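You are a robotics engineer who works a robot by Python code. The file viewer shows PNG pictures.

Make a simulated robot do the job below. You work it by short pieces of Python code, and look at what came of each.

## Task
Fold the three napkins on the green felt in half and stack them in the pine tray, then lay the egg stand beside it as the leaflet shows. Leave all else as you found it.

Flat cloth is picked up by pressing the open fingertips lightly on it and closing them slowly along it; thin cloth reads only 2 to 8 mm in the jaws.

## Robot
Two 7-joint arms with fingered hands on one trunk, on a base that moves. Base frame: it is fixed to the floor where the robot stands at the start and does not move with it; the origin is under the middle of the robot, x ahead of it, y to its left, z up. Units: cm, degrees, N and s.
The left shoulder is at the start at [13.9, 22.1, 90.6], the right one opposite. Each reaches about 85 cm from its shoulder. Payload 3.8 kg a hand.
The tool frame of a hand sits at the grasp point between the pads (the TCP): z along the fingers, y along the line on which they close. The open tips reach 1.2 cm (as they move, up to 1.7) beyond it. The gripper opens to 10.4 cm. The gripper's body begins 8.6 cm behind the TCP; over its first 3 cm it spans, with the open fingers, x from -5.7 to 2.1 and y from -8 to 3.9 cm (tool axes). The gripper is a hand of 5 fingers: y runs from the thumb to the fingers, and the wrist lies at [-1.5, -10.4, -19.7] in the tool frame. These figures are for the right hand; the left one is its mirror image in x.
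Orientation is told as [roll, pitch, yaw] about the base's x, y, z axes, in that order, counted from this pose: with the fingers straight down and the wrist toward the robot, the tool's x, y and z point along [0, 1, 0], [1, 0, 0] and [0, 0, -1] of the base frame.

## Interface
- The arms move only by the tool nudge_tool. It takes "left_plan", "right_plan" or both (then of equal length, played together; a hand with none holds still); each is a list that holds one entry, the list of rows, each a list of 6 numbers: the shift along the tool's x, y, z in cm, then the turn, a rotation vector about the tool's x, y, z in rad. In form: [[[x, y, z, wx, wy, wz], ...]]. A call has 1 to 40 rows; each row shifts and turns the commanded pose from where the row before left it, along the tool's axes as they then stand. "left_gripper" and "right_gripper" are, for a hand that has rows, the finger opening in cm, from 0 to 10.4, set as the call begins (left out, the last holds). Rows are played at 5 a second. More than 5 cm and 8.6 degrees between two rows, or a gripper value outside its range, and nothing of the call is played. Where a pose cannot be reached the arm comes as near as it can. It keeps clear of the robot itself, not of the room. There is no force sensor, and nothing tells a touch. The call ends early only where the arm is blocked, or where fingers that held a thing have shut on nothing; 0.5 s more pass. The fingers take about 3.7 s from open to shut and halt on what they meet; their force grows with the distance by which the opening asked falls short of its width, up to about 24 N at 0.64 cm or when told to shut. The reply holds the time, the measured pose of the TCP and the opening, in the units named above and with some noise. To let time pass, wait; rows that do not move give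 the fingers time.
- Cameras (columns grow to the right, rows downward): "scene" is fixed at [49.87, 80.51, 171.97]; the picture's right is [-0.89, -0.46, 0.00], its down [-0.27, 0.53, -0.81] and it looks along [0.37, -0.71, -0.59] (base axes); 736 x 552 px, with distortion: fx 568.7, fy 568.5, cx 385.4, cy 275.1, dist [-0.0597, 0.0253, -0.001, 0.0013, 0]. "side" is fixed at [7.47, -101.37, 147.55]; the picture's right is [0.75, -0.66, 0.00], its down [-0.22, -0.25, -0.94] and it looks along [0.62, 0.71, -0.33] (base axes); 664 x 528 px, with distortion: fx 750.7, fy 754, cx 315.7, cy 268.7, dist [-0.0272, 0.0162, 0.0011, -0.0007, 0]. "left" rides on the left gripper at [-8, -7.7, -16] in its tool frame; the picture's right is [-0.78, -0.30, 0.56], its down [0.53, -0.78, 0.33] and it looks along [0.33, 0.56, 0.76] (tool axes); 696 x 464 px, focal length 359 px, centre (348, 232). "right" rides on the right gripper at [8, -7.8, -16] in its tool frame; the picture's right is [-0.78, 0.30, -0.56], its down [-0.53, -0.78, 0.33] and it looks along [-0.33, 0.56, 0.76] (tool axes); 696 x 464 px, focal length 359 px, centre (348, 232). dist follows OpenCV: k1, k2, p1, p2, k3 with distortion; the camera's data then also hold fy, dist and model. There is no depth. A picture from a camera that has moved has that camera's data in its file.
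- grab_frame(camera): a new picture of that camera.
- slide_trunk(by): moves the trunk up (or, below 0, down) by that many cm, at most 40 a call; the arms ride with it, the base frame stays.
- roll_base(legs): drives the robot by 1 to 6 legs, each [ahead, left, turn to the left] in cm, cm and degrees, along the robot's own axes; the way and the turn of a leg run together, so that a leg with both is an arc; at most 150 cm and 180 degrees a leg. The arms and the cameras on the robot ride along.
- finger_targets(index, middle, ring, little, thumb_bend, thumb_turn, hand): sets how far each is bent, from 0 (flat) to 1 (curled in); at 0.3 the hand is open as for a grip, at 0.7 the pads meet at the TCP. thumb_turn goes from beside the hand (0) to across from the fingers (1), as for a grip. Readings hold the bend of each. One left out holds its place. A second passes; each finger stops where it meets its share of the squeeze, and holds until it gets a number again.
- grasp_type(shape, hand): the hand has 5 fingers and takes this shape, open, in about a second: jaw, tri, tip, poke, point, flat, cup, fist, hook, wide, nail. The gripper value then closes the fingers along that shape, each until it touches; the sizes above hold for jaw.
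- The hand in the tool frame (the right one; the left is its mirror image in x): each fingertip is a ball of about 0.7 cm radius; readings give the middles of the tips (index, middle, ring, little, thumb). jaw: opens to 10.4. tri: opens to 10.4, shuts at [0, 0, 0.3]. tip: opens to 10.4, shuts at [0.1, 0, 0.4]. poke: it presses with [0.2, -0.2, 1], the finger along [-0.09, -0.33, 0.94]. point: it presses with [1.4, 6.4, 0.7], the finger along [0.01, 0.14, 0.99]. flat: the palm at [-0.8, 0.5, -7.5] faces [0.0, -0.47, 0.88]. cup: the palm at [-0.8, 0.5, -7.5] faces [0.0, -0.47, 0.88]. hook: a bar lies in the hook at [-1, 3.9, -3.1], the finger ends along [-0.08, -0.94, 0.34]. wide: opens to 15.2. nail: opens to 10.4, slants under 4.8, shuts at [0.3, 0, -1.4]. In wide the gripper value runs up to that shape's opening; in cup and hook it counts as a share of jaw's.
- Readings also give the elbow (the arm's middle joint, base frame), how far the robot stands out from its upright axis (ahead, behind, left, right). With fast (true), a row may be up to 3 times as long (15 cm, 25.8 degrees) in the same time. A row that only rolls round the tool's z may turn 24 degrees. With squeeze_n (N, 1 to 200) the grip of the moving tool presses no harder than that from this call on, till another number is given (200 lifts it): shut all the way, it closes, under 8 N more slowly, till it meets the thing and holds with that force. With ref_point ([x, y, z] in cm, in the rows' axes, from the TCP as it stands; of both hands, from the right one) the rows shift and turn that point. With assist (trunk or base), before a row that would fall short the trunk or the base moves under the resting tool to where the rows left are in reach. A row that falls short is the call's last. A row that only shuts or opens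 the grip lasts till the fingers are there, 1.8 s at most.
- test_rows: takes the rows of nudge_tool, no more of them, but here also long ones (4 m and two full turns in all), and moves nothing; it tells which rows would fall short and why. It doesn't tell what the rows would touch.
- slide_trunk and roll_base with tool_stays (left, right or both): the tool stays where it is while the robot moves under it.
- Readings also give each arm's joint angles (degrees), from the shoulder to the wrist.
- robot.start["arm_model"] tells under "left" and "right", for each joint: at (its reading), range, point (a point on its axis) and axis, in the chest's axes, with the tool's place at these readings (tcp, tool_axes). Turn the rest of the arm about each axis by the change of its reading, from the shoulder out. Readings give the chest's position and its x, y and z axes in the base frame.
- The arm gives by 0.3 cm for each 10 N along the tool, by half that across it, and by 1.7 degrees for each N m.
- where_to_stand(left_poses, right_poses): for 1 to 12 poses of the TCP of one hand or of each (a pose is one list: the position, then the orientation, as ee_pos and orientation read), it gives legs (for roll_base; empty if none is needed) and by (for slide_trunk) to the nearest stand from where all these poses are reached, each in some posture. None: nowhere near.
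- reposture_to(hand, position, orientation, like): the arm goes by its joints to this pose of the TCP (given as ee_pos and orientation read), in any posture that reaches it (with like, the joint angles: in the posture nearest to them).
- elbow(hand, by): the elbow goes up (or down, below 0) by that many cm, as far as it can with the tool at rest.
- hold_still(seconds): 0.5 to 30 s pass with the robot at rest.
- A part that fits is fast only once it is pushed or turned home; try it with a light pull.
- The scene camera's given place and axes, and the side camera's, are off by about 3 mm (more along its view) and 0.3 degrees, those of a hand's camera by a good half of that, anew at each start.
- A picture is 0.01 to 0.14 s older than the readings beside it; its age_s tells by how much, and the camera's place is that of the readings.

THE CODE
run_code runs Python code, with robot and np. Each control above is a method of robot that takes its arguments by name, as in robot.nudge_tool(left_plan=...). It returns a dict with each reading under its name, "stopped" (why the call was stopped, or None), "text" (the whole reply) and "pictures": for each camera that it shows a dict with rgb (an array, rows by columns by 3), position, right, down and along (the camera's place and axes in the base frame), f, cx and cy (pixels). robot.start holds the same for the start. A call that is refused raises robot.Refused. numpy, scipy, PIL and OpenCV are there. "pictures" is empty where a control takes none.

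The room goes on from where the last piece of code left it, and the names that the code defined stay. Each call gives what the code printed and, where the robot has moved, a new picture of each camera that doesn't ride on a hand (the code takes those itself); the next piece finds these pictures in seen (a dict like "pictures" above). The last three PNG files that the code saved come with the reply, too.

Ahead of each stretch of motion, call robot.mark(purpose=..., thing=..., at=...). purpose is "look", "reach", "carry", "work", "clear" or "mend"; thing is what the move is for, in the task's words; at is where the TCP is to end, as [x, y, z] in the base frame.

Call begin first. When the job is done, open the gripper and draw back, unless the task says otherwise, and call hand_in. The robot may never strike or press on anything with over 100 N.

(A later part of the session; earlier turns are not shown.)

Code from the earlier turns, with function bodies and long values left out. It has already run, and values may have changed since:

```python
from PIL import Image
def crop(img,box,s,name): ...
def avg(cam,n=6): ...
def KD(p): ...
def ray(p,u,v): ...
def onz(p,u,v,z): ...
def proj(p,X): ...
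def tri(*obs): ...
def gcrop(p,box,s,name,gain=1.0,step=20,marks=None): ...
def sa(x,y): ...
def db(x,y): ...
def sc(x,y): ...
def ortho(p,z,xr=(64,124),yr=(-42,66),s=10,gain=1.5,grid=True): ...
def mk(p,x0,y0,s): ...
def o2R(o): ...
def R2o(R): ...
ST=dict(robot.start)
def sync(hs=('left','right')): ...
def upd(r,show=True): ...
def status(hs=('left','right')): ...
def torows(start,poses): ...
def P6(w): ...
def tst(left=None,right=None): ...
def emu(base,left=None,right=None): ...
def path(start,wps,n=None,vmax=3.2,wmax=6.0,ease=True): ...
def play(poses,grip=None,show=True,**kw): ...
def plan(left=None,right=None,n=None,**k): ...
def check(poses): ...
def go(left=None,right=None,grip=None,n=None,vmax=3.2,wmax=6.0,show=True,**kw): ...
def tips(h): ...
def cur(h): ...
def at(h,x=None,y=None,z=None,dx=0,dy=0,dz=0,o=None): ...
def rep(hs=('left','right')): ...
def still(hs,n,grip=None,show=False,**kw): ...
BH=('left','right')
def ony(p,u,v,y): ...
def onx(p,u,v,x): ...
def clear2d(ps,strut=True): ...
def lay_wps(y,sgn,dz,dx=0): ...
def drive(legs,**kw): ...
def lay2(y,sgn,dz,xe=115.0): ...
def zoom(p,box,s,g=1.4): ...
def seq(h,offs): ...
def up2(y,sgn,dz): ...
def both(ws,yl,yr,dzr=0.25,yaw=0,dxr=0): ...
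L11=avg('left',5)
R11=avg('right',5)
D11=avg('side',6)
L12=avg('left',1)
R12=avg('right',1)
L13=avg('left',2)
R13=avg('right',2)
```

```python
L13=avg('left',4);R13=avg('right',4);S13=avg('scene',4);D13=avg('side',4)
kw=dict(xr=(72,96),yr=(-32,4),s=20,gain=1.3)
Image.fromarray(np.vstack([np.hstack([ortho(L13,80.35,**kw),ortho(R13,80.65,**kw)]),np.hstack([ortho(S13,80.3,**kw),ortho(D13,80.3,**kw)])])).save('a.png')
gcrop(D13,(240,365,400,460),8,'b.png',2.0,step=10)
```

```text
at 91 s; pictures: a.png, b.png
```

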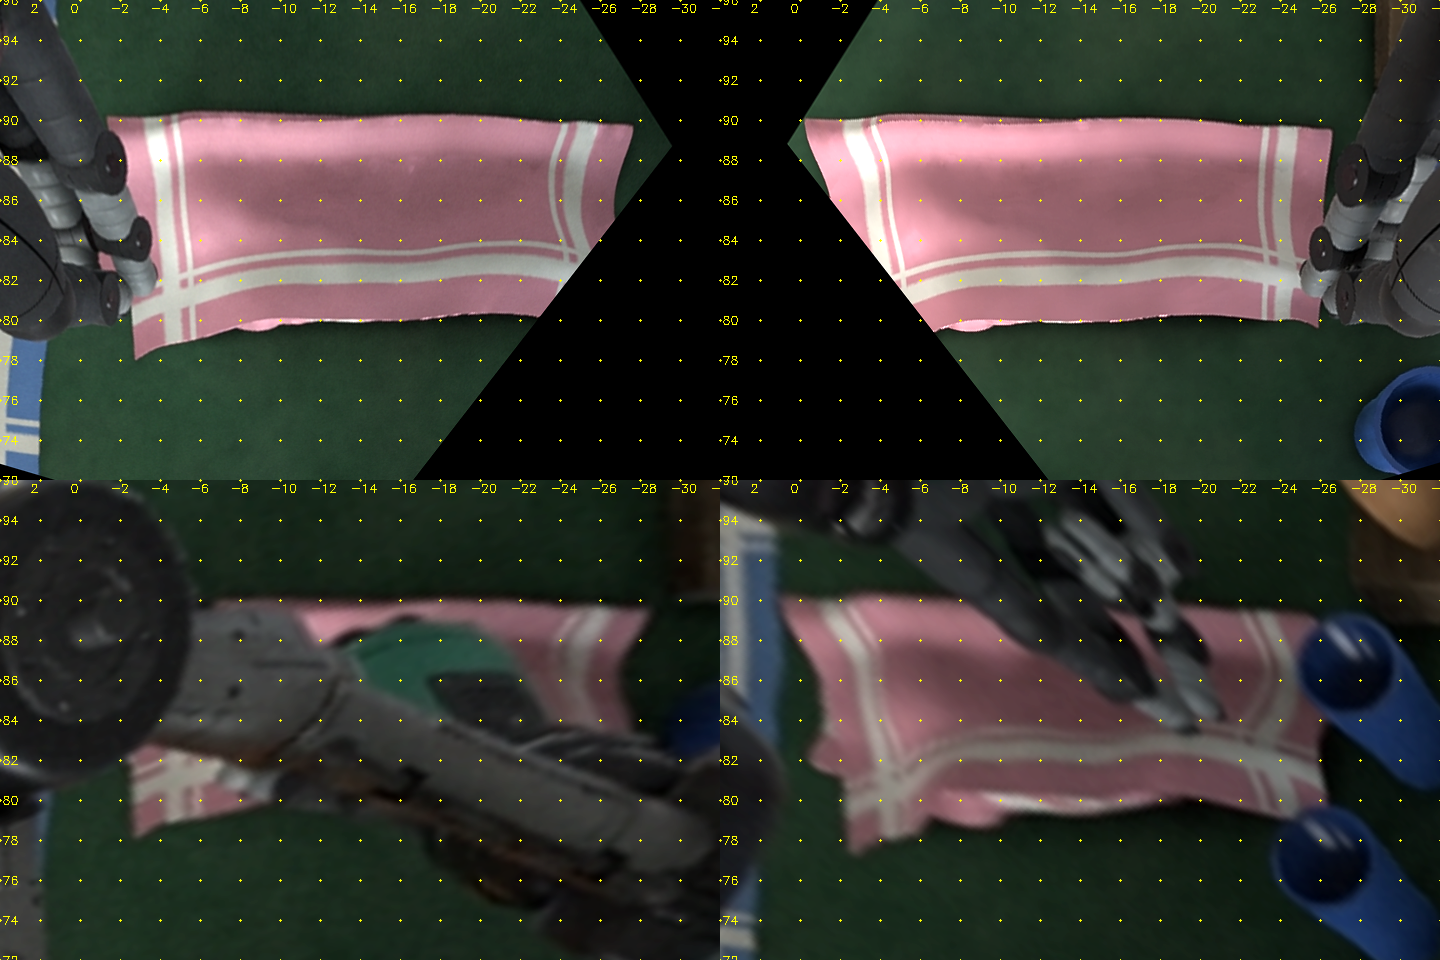

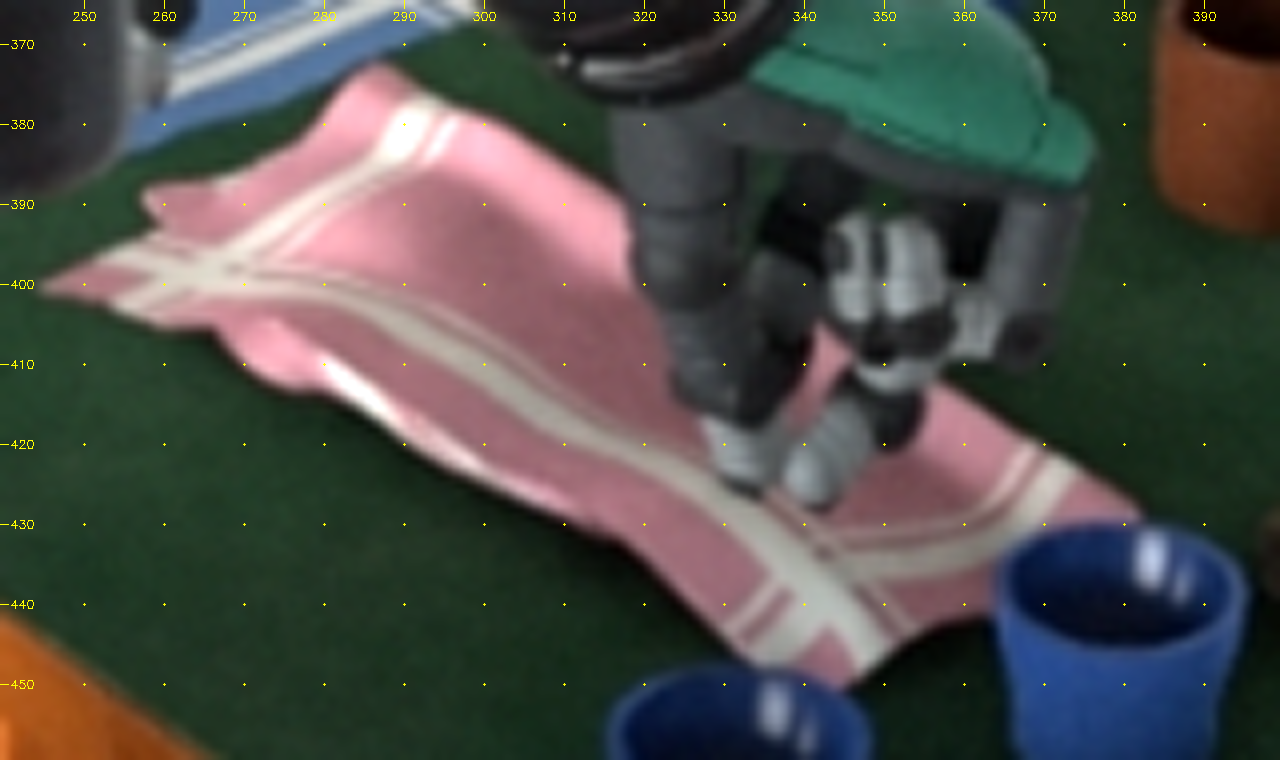

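```python
robot.mark(purpose='mend',thing='pink napkin (take its hem)',at=[80.9,-4.2,81.3])
go(left=[[80.8,-4.1,83.3,-6,-5,0],[80.85,-4.1,81.3,-6,-5,0]],right=[[82.0,-24.8,83.5,6,-5,0],[82.05,-24.8,81.55,6,-5,0]],n=8,grip=2.0,show=False);rep()
L12=avg('left',2);R12=avg('right',2)
Image.fromarray(np.hstack([zoom(L12,(290,210,440,370),4),zoom(R12,(256,210,406,370),4)])).save('a.png')
print(tips('left')[[0,1,4]],tips('right')[[0,1,4]])
```

```text
l cmdz 81.30 err [-0.14 -0.11  0.24] oerr [0.  0.3 0. ] w 1.86 [-0.84  1.65  0.37  0.94  1.6   0.4  -0.05 -1.69  0.33]
r cmdz 81.55 err [-0.02 -0.03  0.18] oerr [ 0.1 -0.   0.1] w 2.09 [ 0.85  1.64  0.32 -0.87  1.54  0.37 -0.03 -1.59  0.22]
[[82.38 -5.08 81.4 ]
 [82.35 -3.32 81.18]
 [79.05 -4.29 81.08]] [[ 83.68 -23.95  81.65]
 [ 83.61 -25.65  81.41]
 [ 80.47 -24.84  81.37]]
at 93 s; pictures: scene, side, a.png
```

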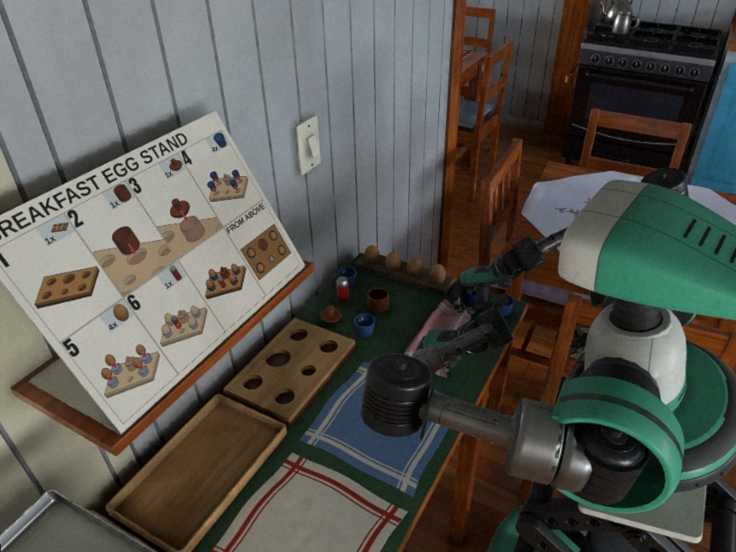

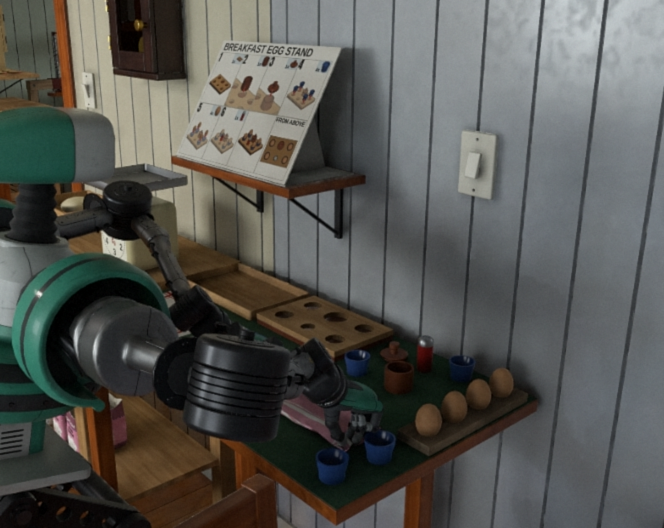

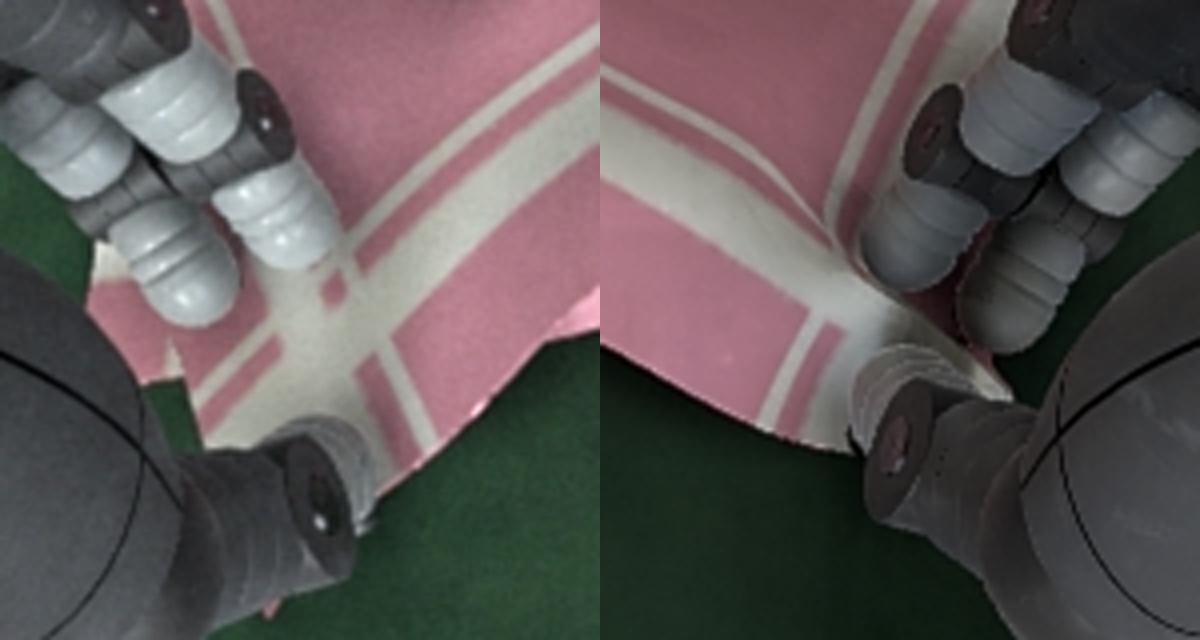

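```python
offs=[(-0.35,0,-0.12),(-0.7,0,-0.15),(-0.95,0,-0.15),(-1.0,0,-0.15)]+[(-1.0,0,-0.15)]*3
play({'left':seq('left',offs),'right':seq('right',[(a*0.5,b,c) for a,b,c in offs])},grip=0,show=False);rep()
L12=avg('left',1);R12=avg('right',1)
Image.fromarray(np.hstack([zoom(L12,(290,210,440,370),4),zoom(R12,(256,210,406,370),4)])).save('a.png')
```

```text
l cmdz 81.15 err [ 0.   -0.13  0.32] oerr [ 0.1 -0.2  0. ] w 0.0 [-0.8  -0.19  0.36  0.84  0.5   0.35 -0.03 -0.43  0.3 ]
r cmdz 81.40 err [ 0.07 -0.13  0.12] oerr [ 0.1 -0.2  0. ] w 0.19 [ 1.14  0.92  0.36 -0.55  0.39  0.12  0.32 -0.25 -0.04]
at 97 s; pictures: scene, side, a.png
```

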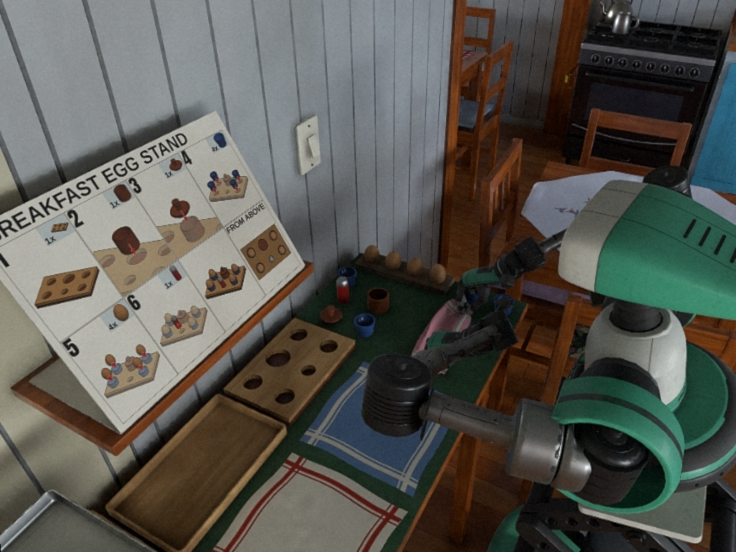

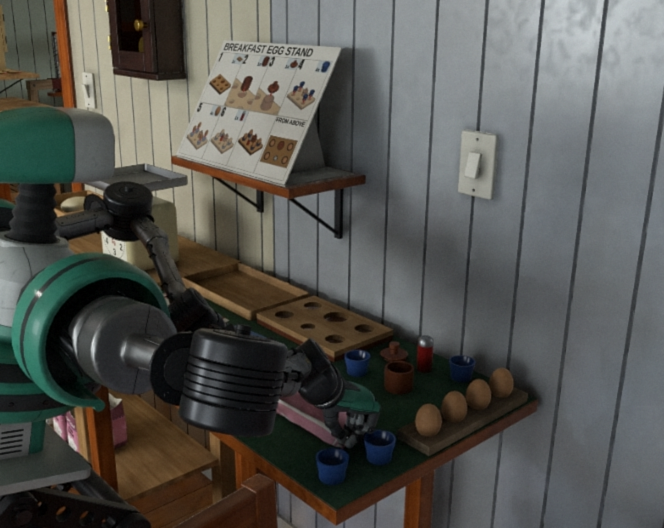

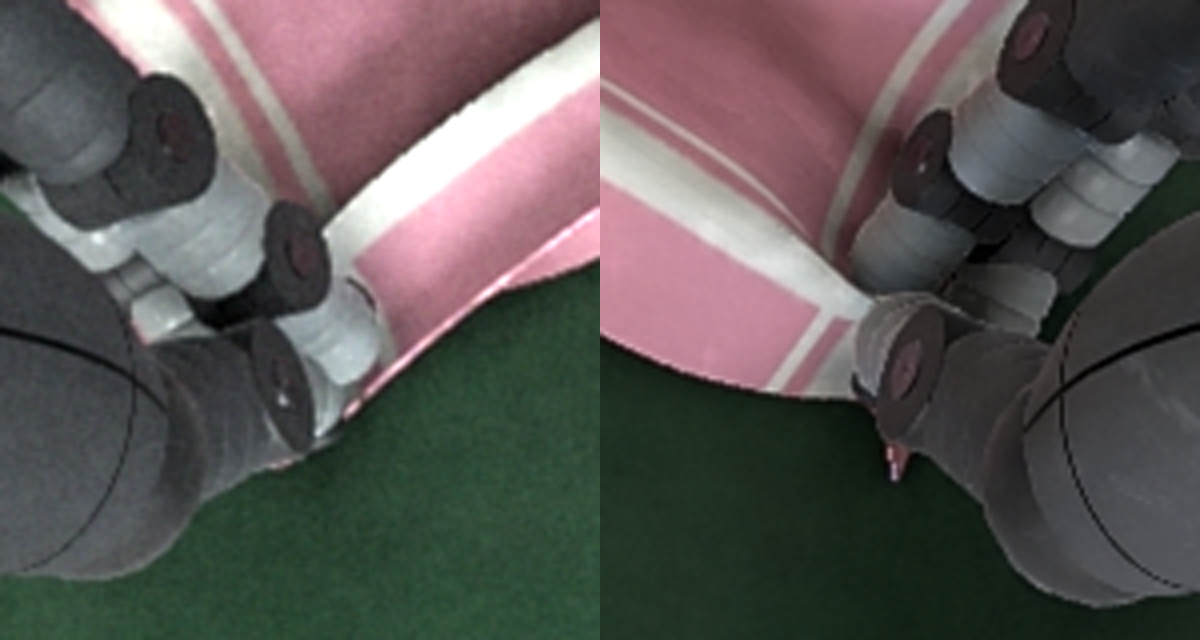

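```python
robot.mark(purpose='mend',thing='pink napkin (lift it by the hem)',at=[79,-3.8,107])
go(left=[[79.8,-4.1,84,-6,-4,0],[80,-3.9,91,-6,0,0]],right=[[81.3,-24.8,84.25,6,-4,0],[80,-24.7,91.25,6,0,0]],n=9,show=False);rep()
L13=avg('left',2);R13=avg('right',2)
Image.fromarray(np.vstack([L13['rgb'],R13['rgb']])).save('b.png')
```

```text
l cmdz 91.00 err [ 0.01 -0.11 -0.03] oerr [0.1 0.1 0.1] w 0.0 [-0.79 -0.15  0.28  0.76  0.37  0.51  0.01 -0.75  0.38]
r cmdz 91.25 err [ 0.13 -0.11  0.  ] oerr [ 0.1 -0.2 -0.1] w 0.11 [ 0.81  0.96  0.5  -1.12  0.14  0.11  0.32 -0.18  0.08]
at 102 s; pictures: scene, side, b.png
```

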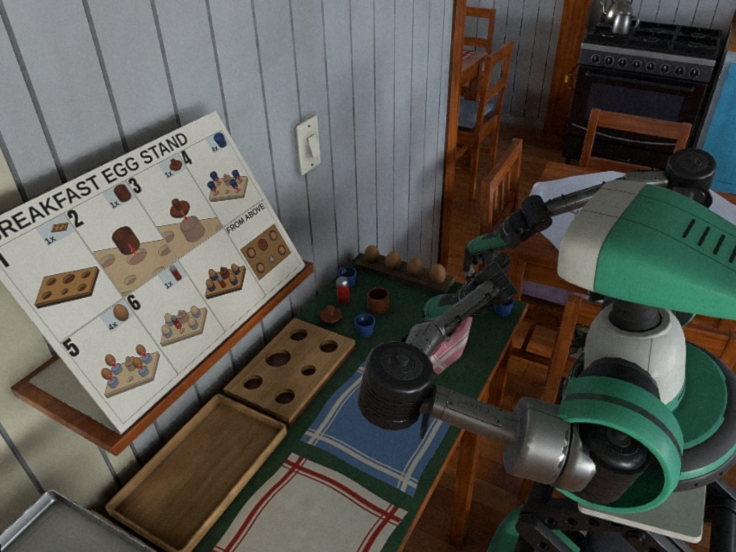

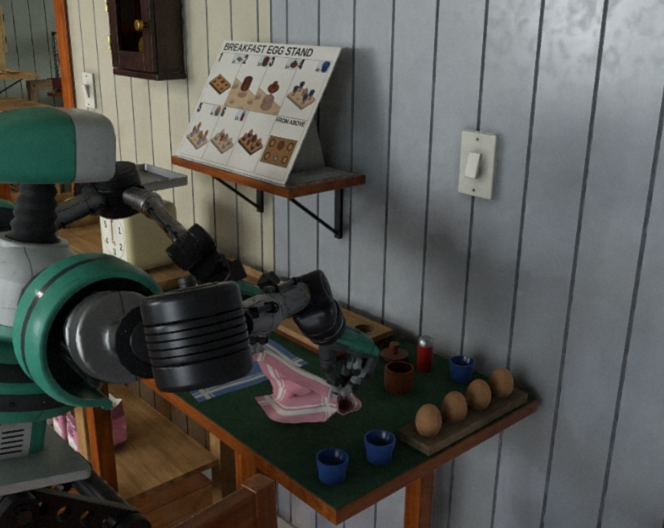

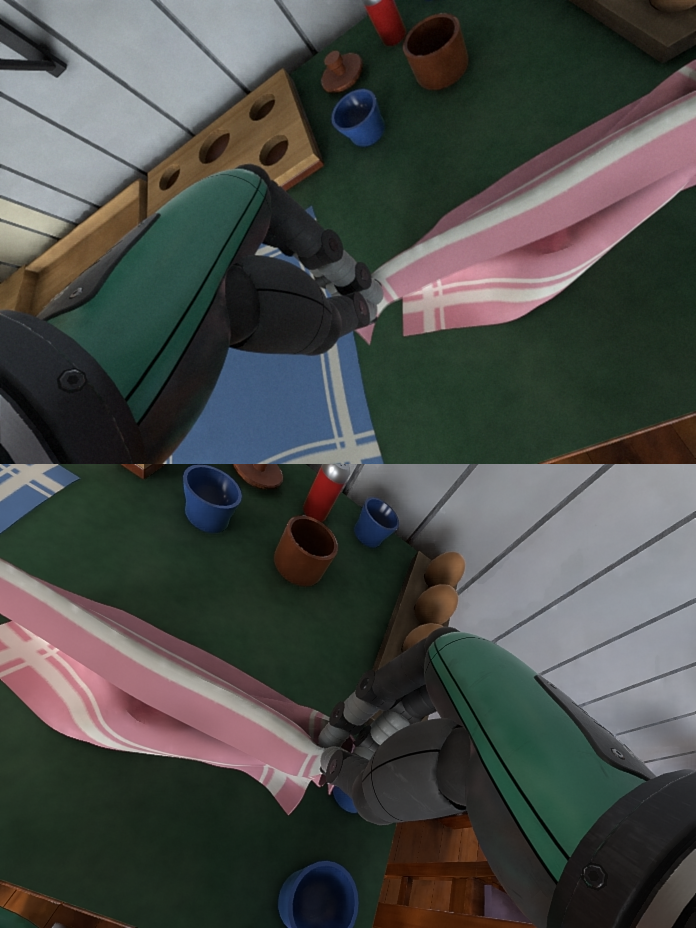

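```python
go(left=[[79.5,-3.4,99,-6,0,0],[74.5,-3.2,105.6,-6,0,0]],right=[[79.5,-24.6,99.25,6,0,0],[74.5,-24.7,105.85,6,0,0]],vmax=2.2)
L14=avg('left',2);R14=avg('right',2);S14=avg('scene',3);D14=avg('side',3)
Image.fromarray(np.vstack([L14['rgb'],R14['rgb']])).save('a.png')
gcrop(D14,(200,280,400,480),5,'b.png',1.6)
```

```text
t 109.5 stopped None base [38.15, 4.18, 0.0]
  left [ 74.54  -3.35 105.61] [-5.9  0.   0. ] w 0.0 err [ 0.04 -0.15  0.01] elbow [ 71.11  32.01 120.6 ]
  right [ 74.6  -24.86 105.83] [ 6.  -0.2 -0.1] w 0.11 err [ 0.1  -0.16 -0.02] elbow [ 35.31 -43.2  118.9 ]
at 115 s; pictures: scene, side, a.png, b.png
```

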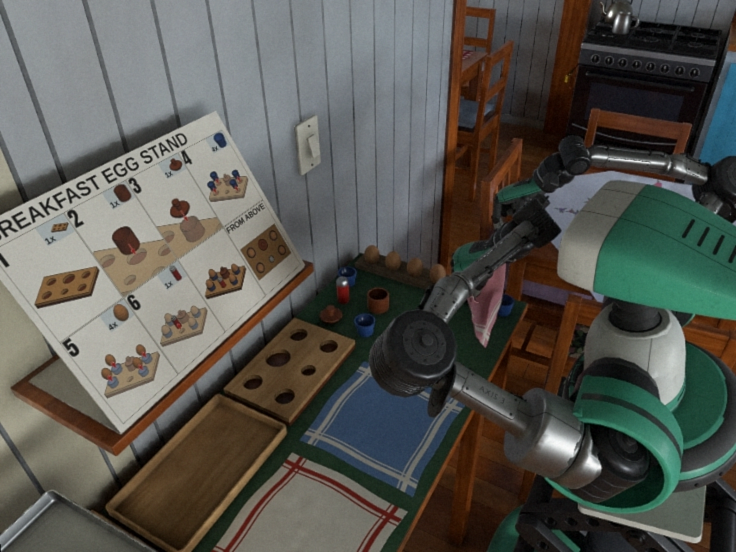

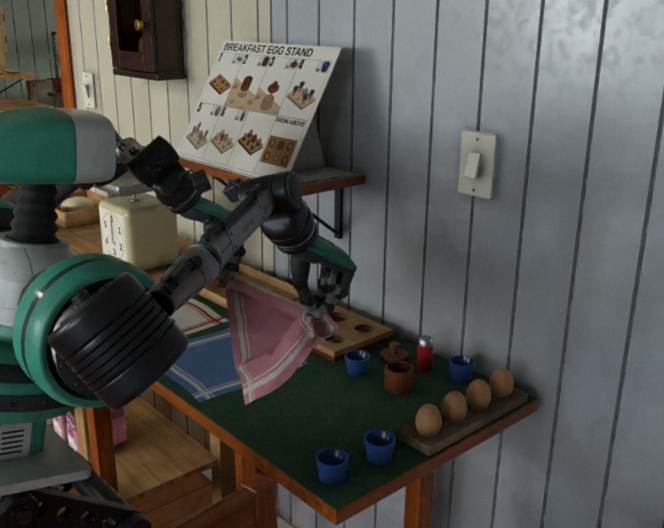

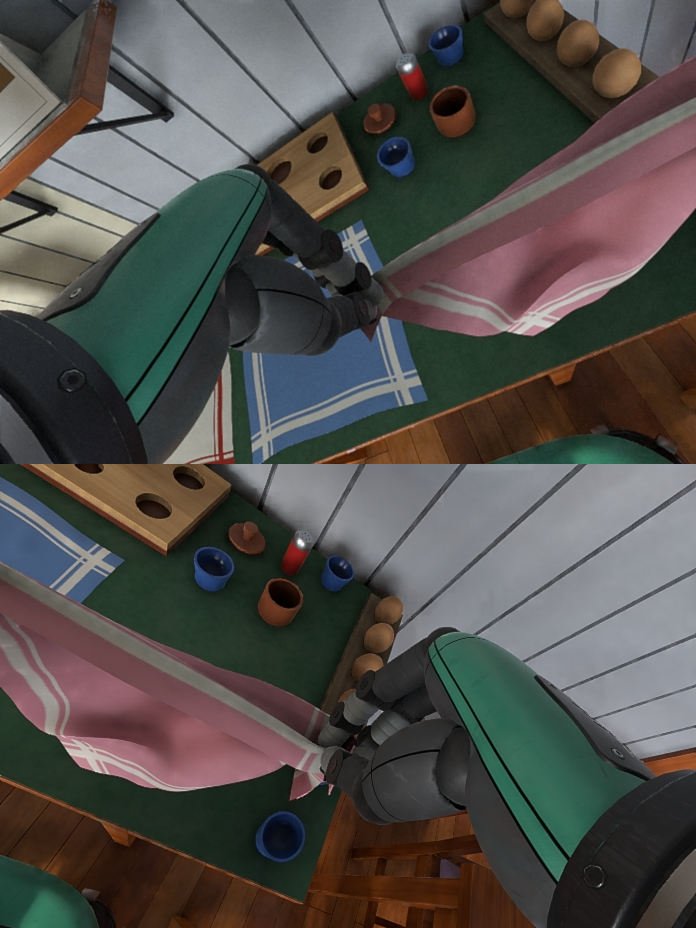

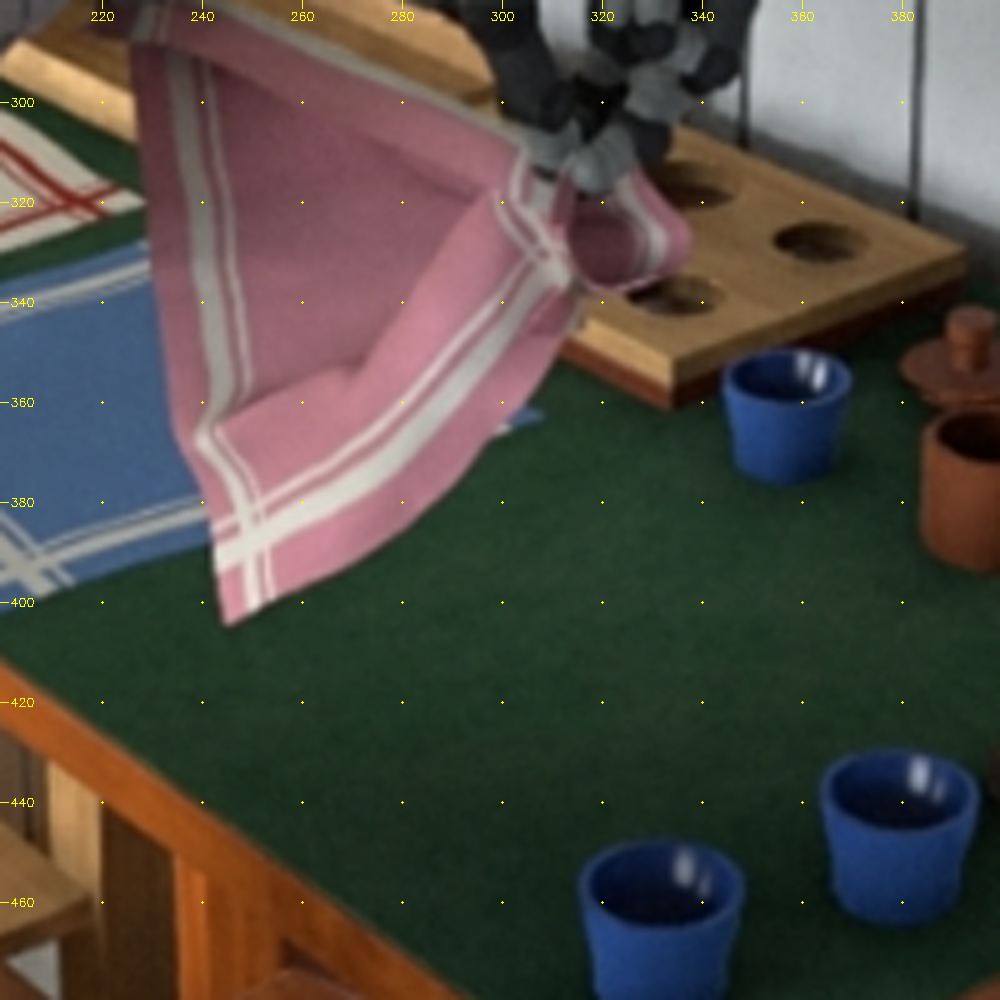

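```python
robot.mark(purpose='mend',thing='pink napkin (free the caught loop)',at=[84,-14,94])
Lw=[[78,-3.8,108.5,-2,-3,0],[82,-5,111.5,5,-6,0],[84,-6,113.5,10,-8,0]]
Rw=[[78,-23.6,101.5,22,-3,0],[82,-19.5,96.2,42,-6,0],[84,-13.5,93.8,58,-8,0]]
ps=plan(left=Lw,right=Rw,vmax=2.2,wmax=5)
print(len(ps['left']),max(np.linalg.norm(a[0]-b[0]) for a,b in zip(ps['left'],ps['right'])),check(ps))
```

```text
16 21.48322404961544 True
at 116 s; pictures: scene, side
```

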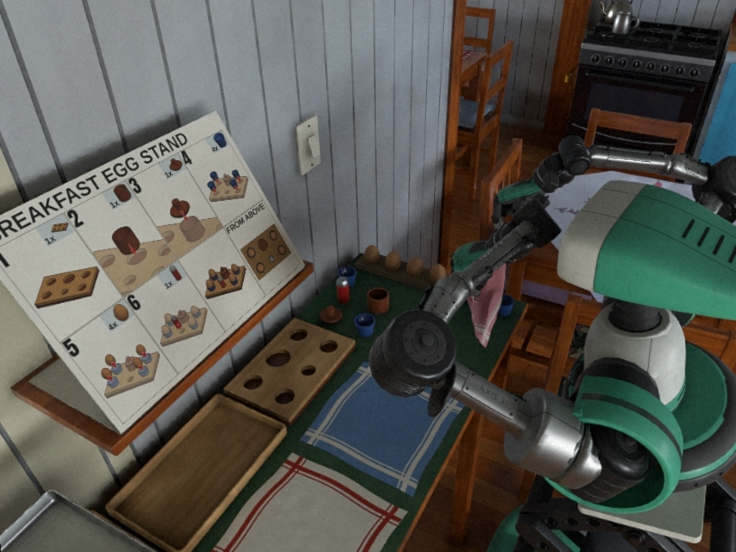

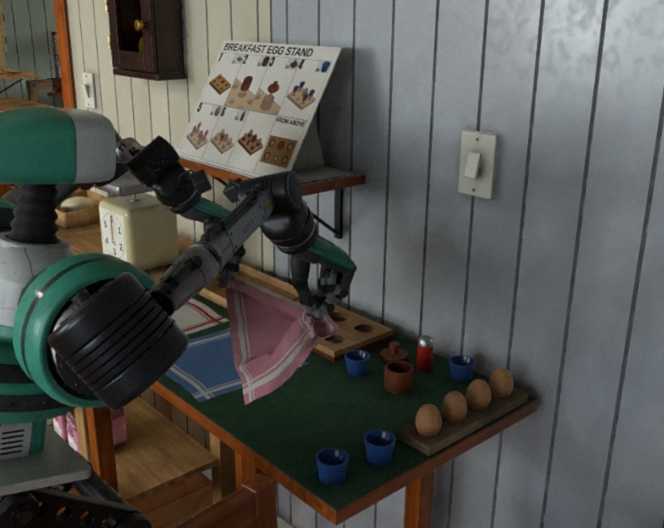

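```python
play({h:ps[h][:10] for h in BH})
if ST['right_elbow'][2]>104:
    play({h:ps[h][10:] for h in BH})
L14=avg('left',2);R14=avg('right',2);S14=avg('scene',3);D14=avg('side',3)
Image.fromarray(np.vstack([L14['rgb'],R14['rgb']])).save('a.png')
gcrop(D14,(200,230,400,450),4.5,'b.png',1.6)
```

```text
t 122.4 stopped None base [38.15, 4.17, 0.0]
  left [ 81.08  -4.72 110.75] [ 3.1 -5.2  0. ] w 0.0 err [ 0.   -0.06 -0.  ] elbow [ 69.02  28.3  125.11]
  right [ 81.87 -20.04  96.44] [40.6 -5.7  0.2] w 0.08 err [ 0.09 -0.17 -0.04] elbow [ 39.8  -46.1  113.48]
t 124.2 stopped None base [38.15, 4.18, 0.0]
  left [ 84.11  -6.13 113.49] [ 9.9 -8.  -0.2] w 0.0 err [ 0.11 -0.13 -0.01] elbow [ 68.1   24.39 126.21]
  right [ 84.07 -13.66  93.77] [57.8 -8.1 -0.3] w 0.08 err [ 0.07 -0.16 -0.03] elbow [ 44.6  -47.09 109.09]
at 130 s; pictures: scene, side, a.png, b.png
```

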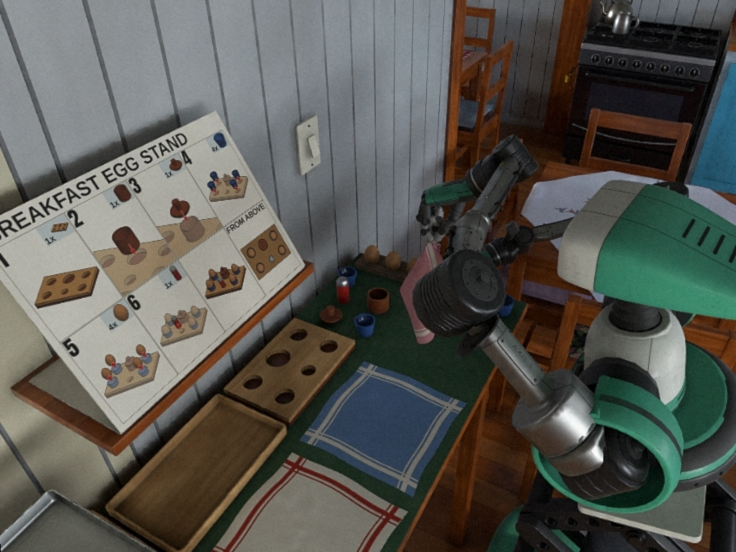

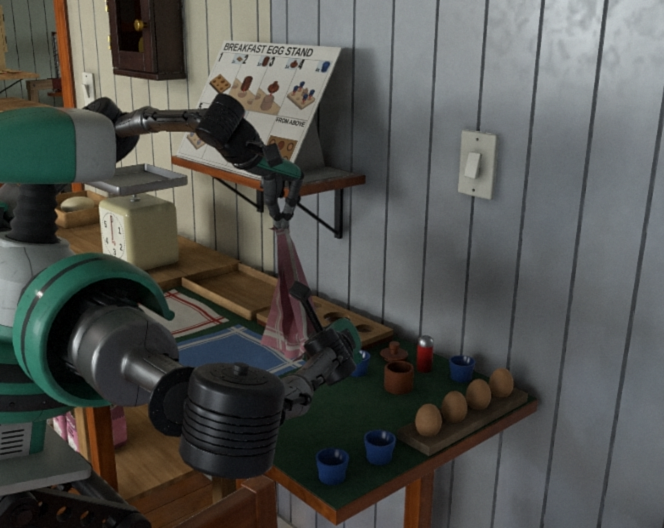

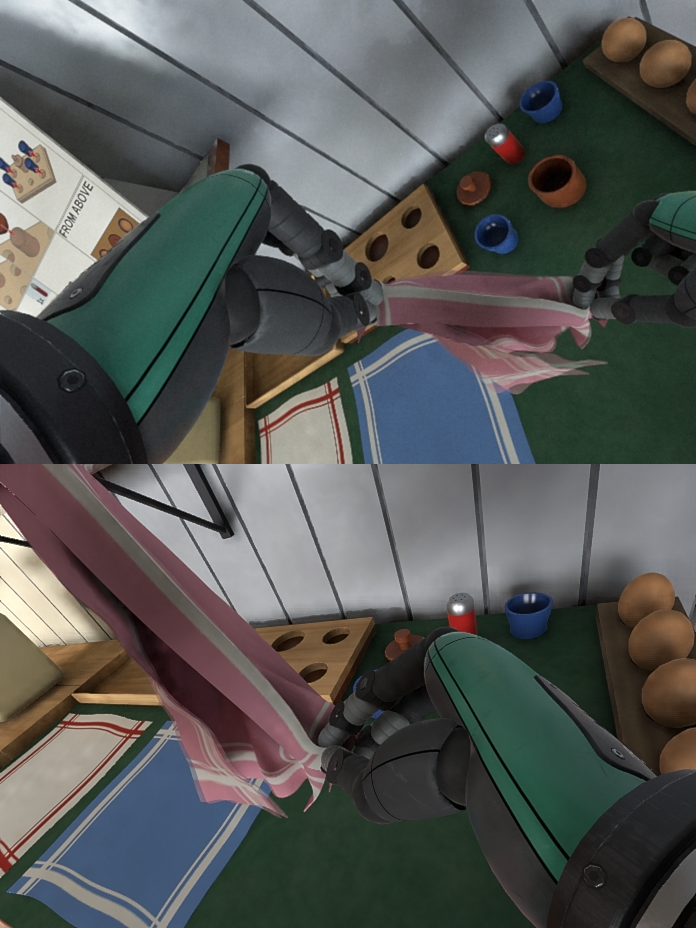

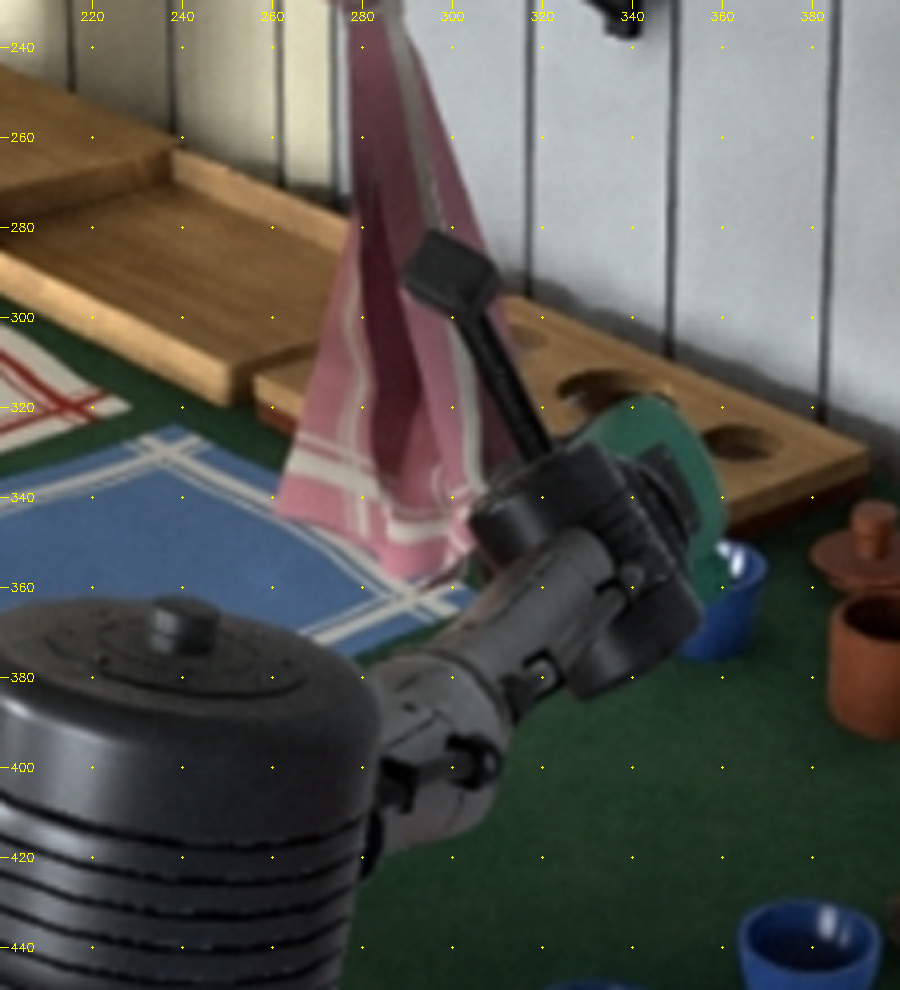

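```python
still(['right'],12,grip=7.0)
upd(robot.hold_still(seconds=1.0),False)
L15=avg('left',1);R15=avg('right',1);S15=avg('scene',1);D15=avg('side',1)
Image.fromarray(np.vstack([L15['rgb'],R15['rgb']])).save('a.png')
gcrop(D15,(200,230,400,450),4.5,'b.png',1.6)
gcrop(S15,(370,200,510,380),5,'c.png',1.6)
```

```text
at 138 s; pictures: scene, side, a.png, b.png, c.png
```

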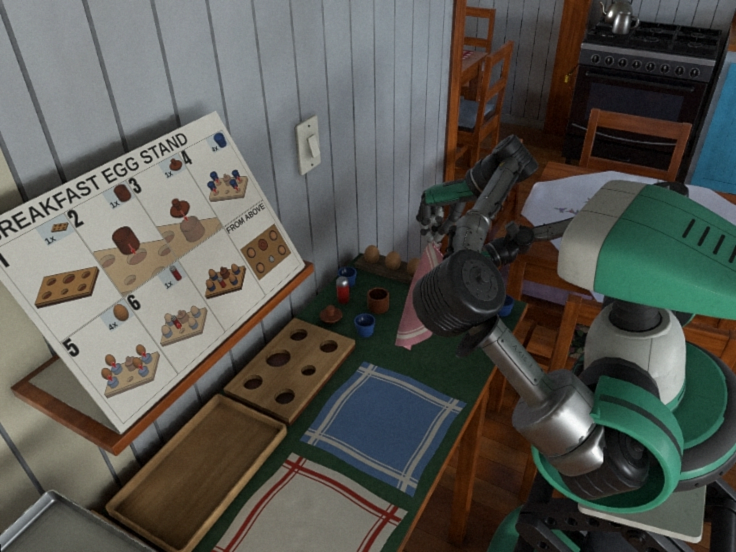

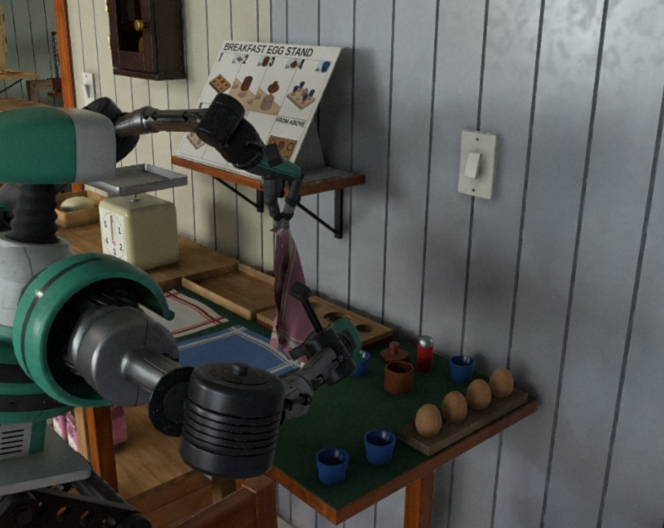

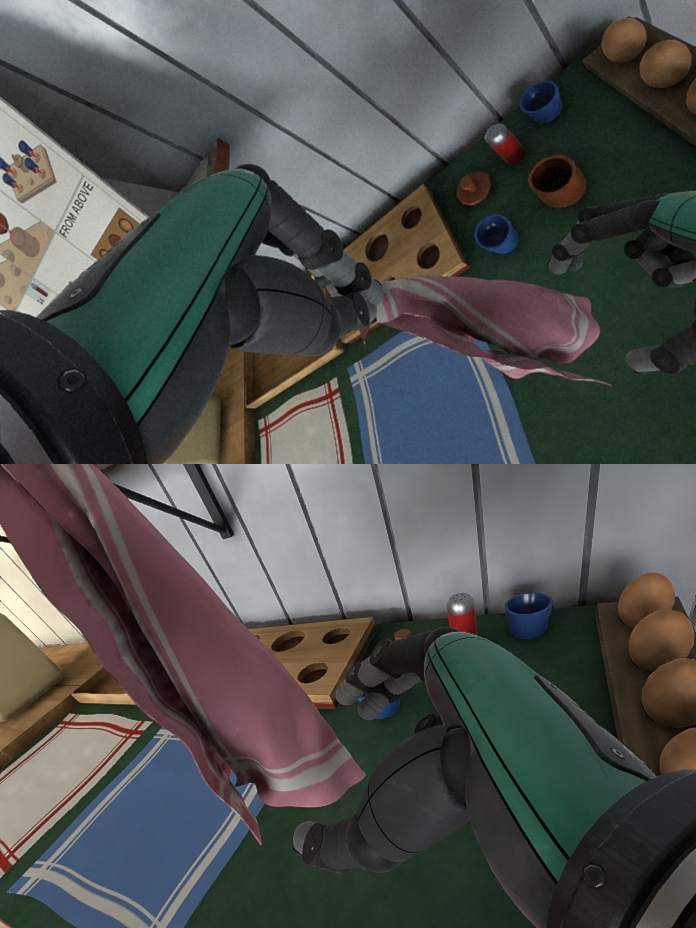

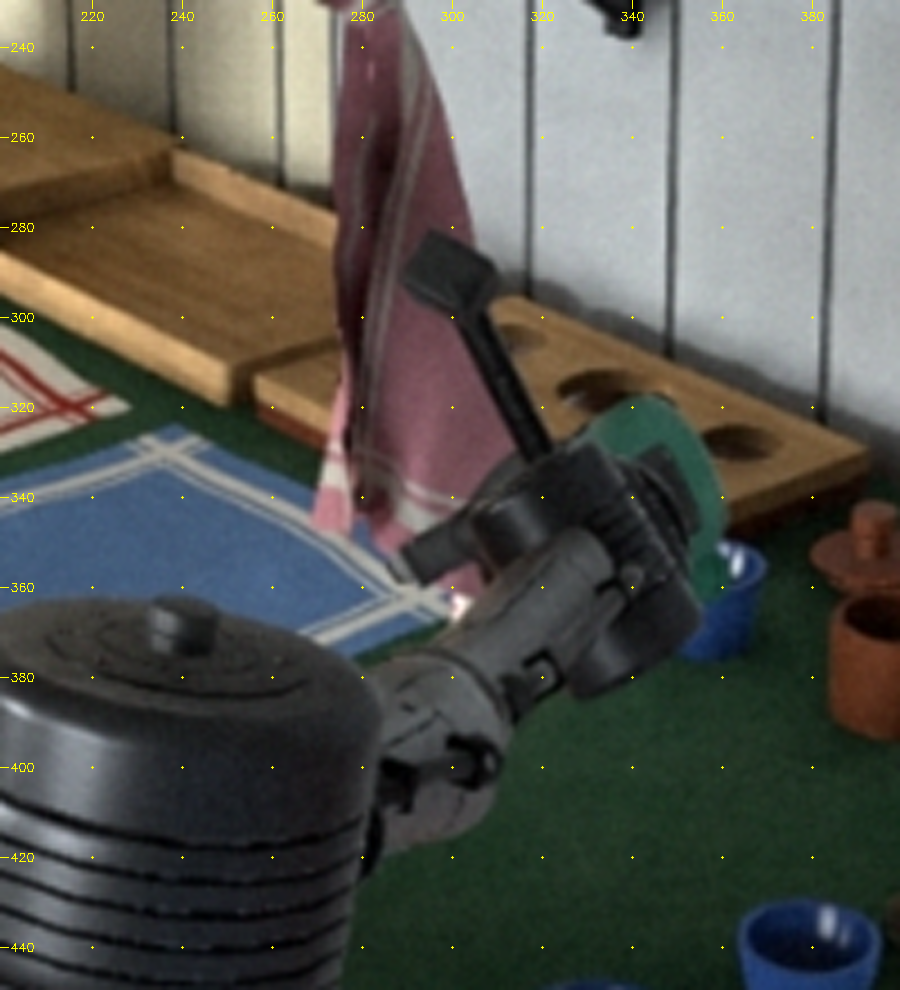

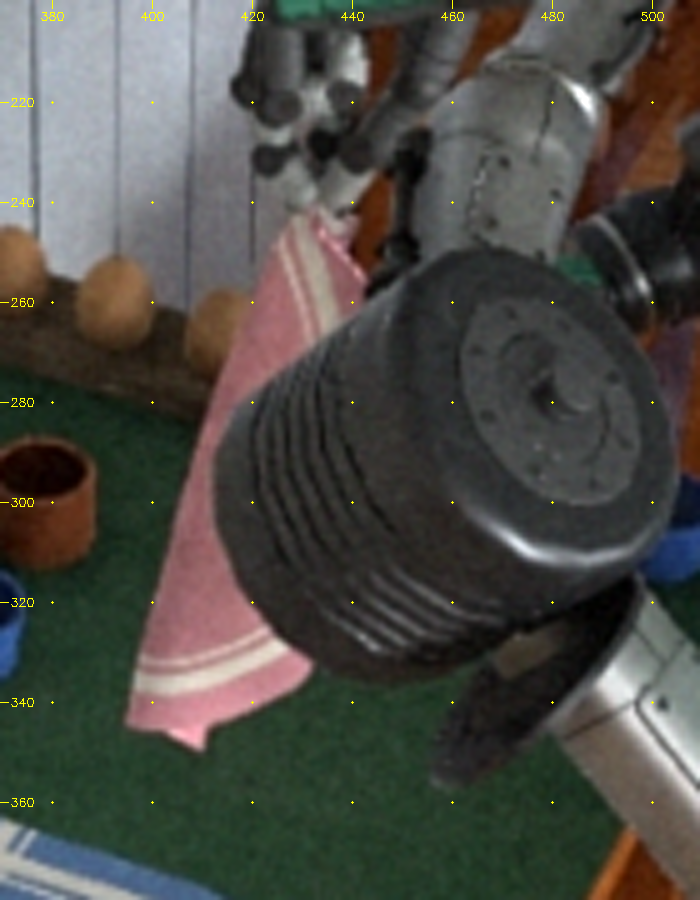

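```python
L15=avg('left',4);R15=avg('right',4);S15=avg('scene',4);D15=avg('side',4)
gcrop(L15,(460,250,680,410),5.5,'a.png',1.7)
gcrop(R15,(140,200,400,410),5,'b.png',2.0)
gcrop(D15,(255,290,330,380),10,'c.png',1.8,step=10)
print(tips('left')[[0,1,4]],tips('right')[[0,1,4]])
```

```text
[[ 84.01  -6.87 113.04]
 [ 84.67  -5.25 113.19]
 [ 83.45  -6.01 112.91]] [[ 88.11 -12.82  94.85]
 [ 88.37 -13.81  93.31]
 [ 79.85 -13.38  93.01]]
at 138 s; pictures: a.png, b.png, c.png
```

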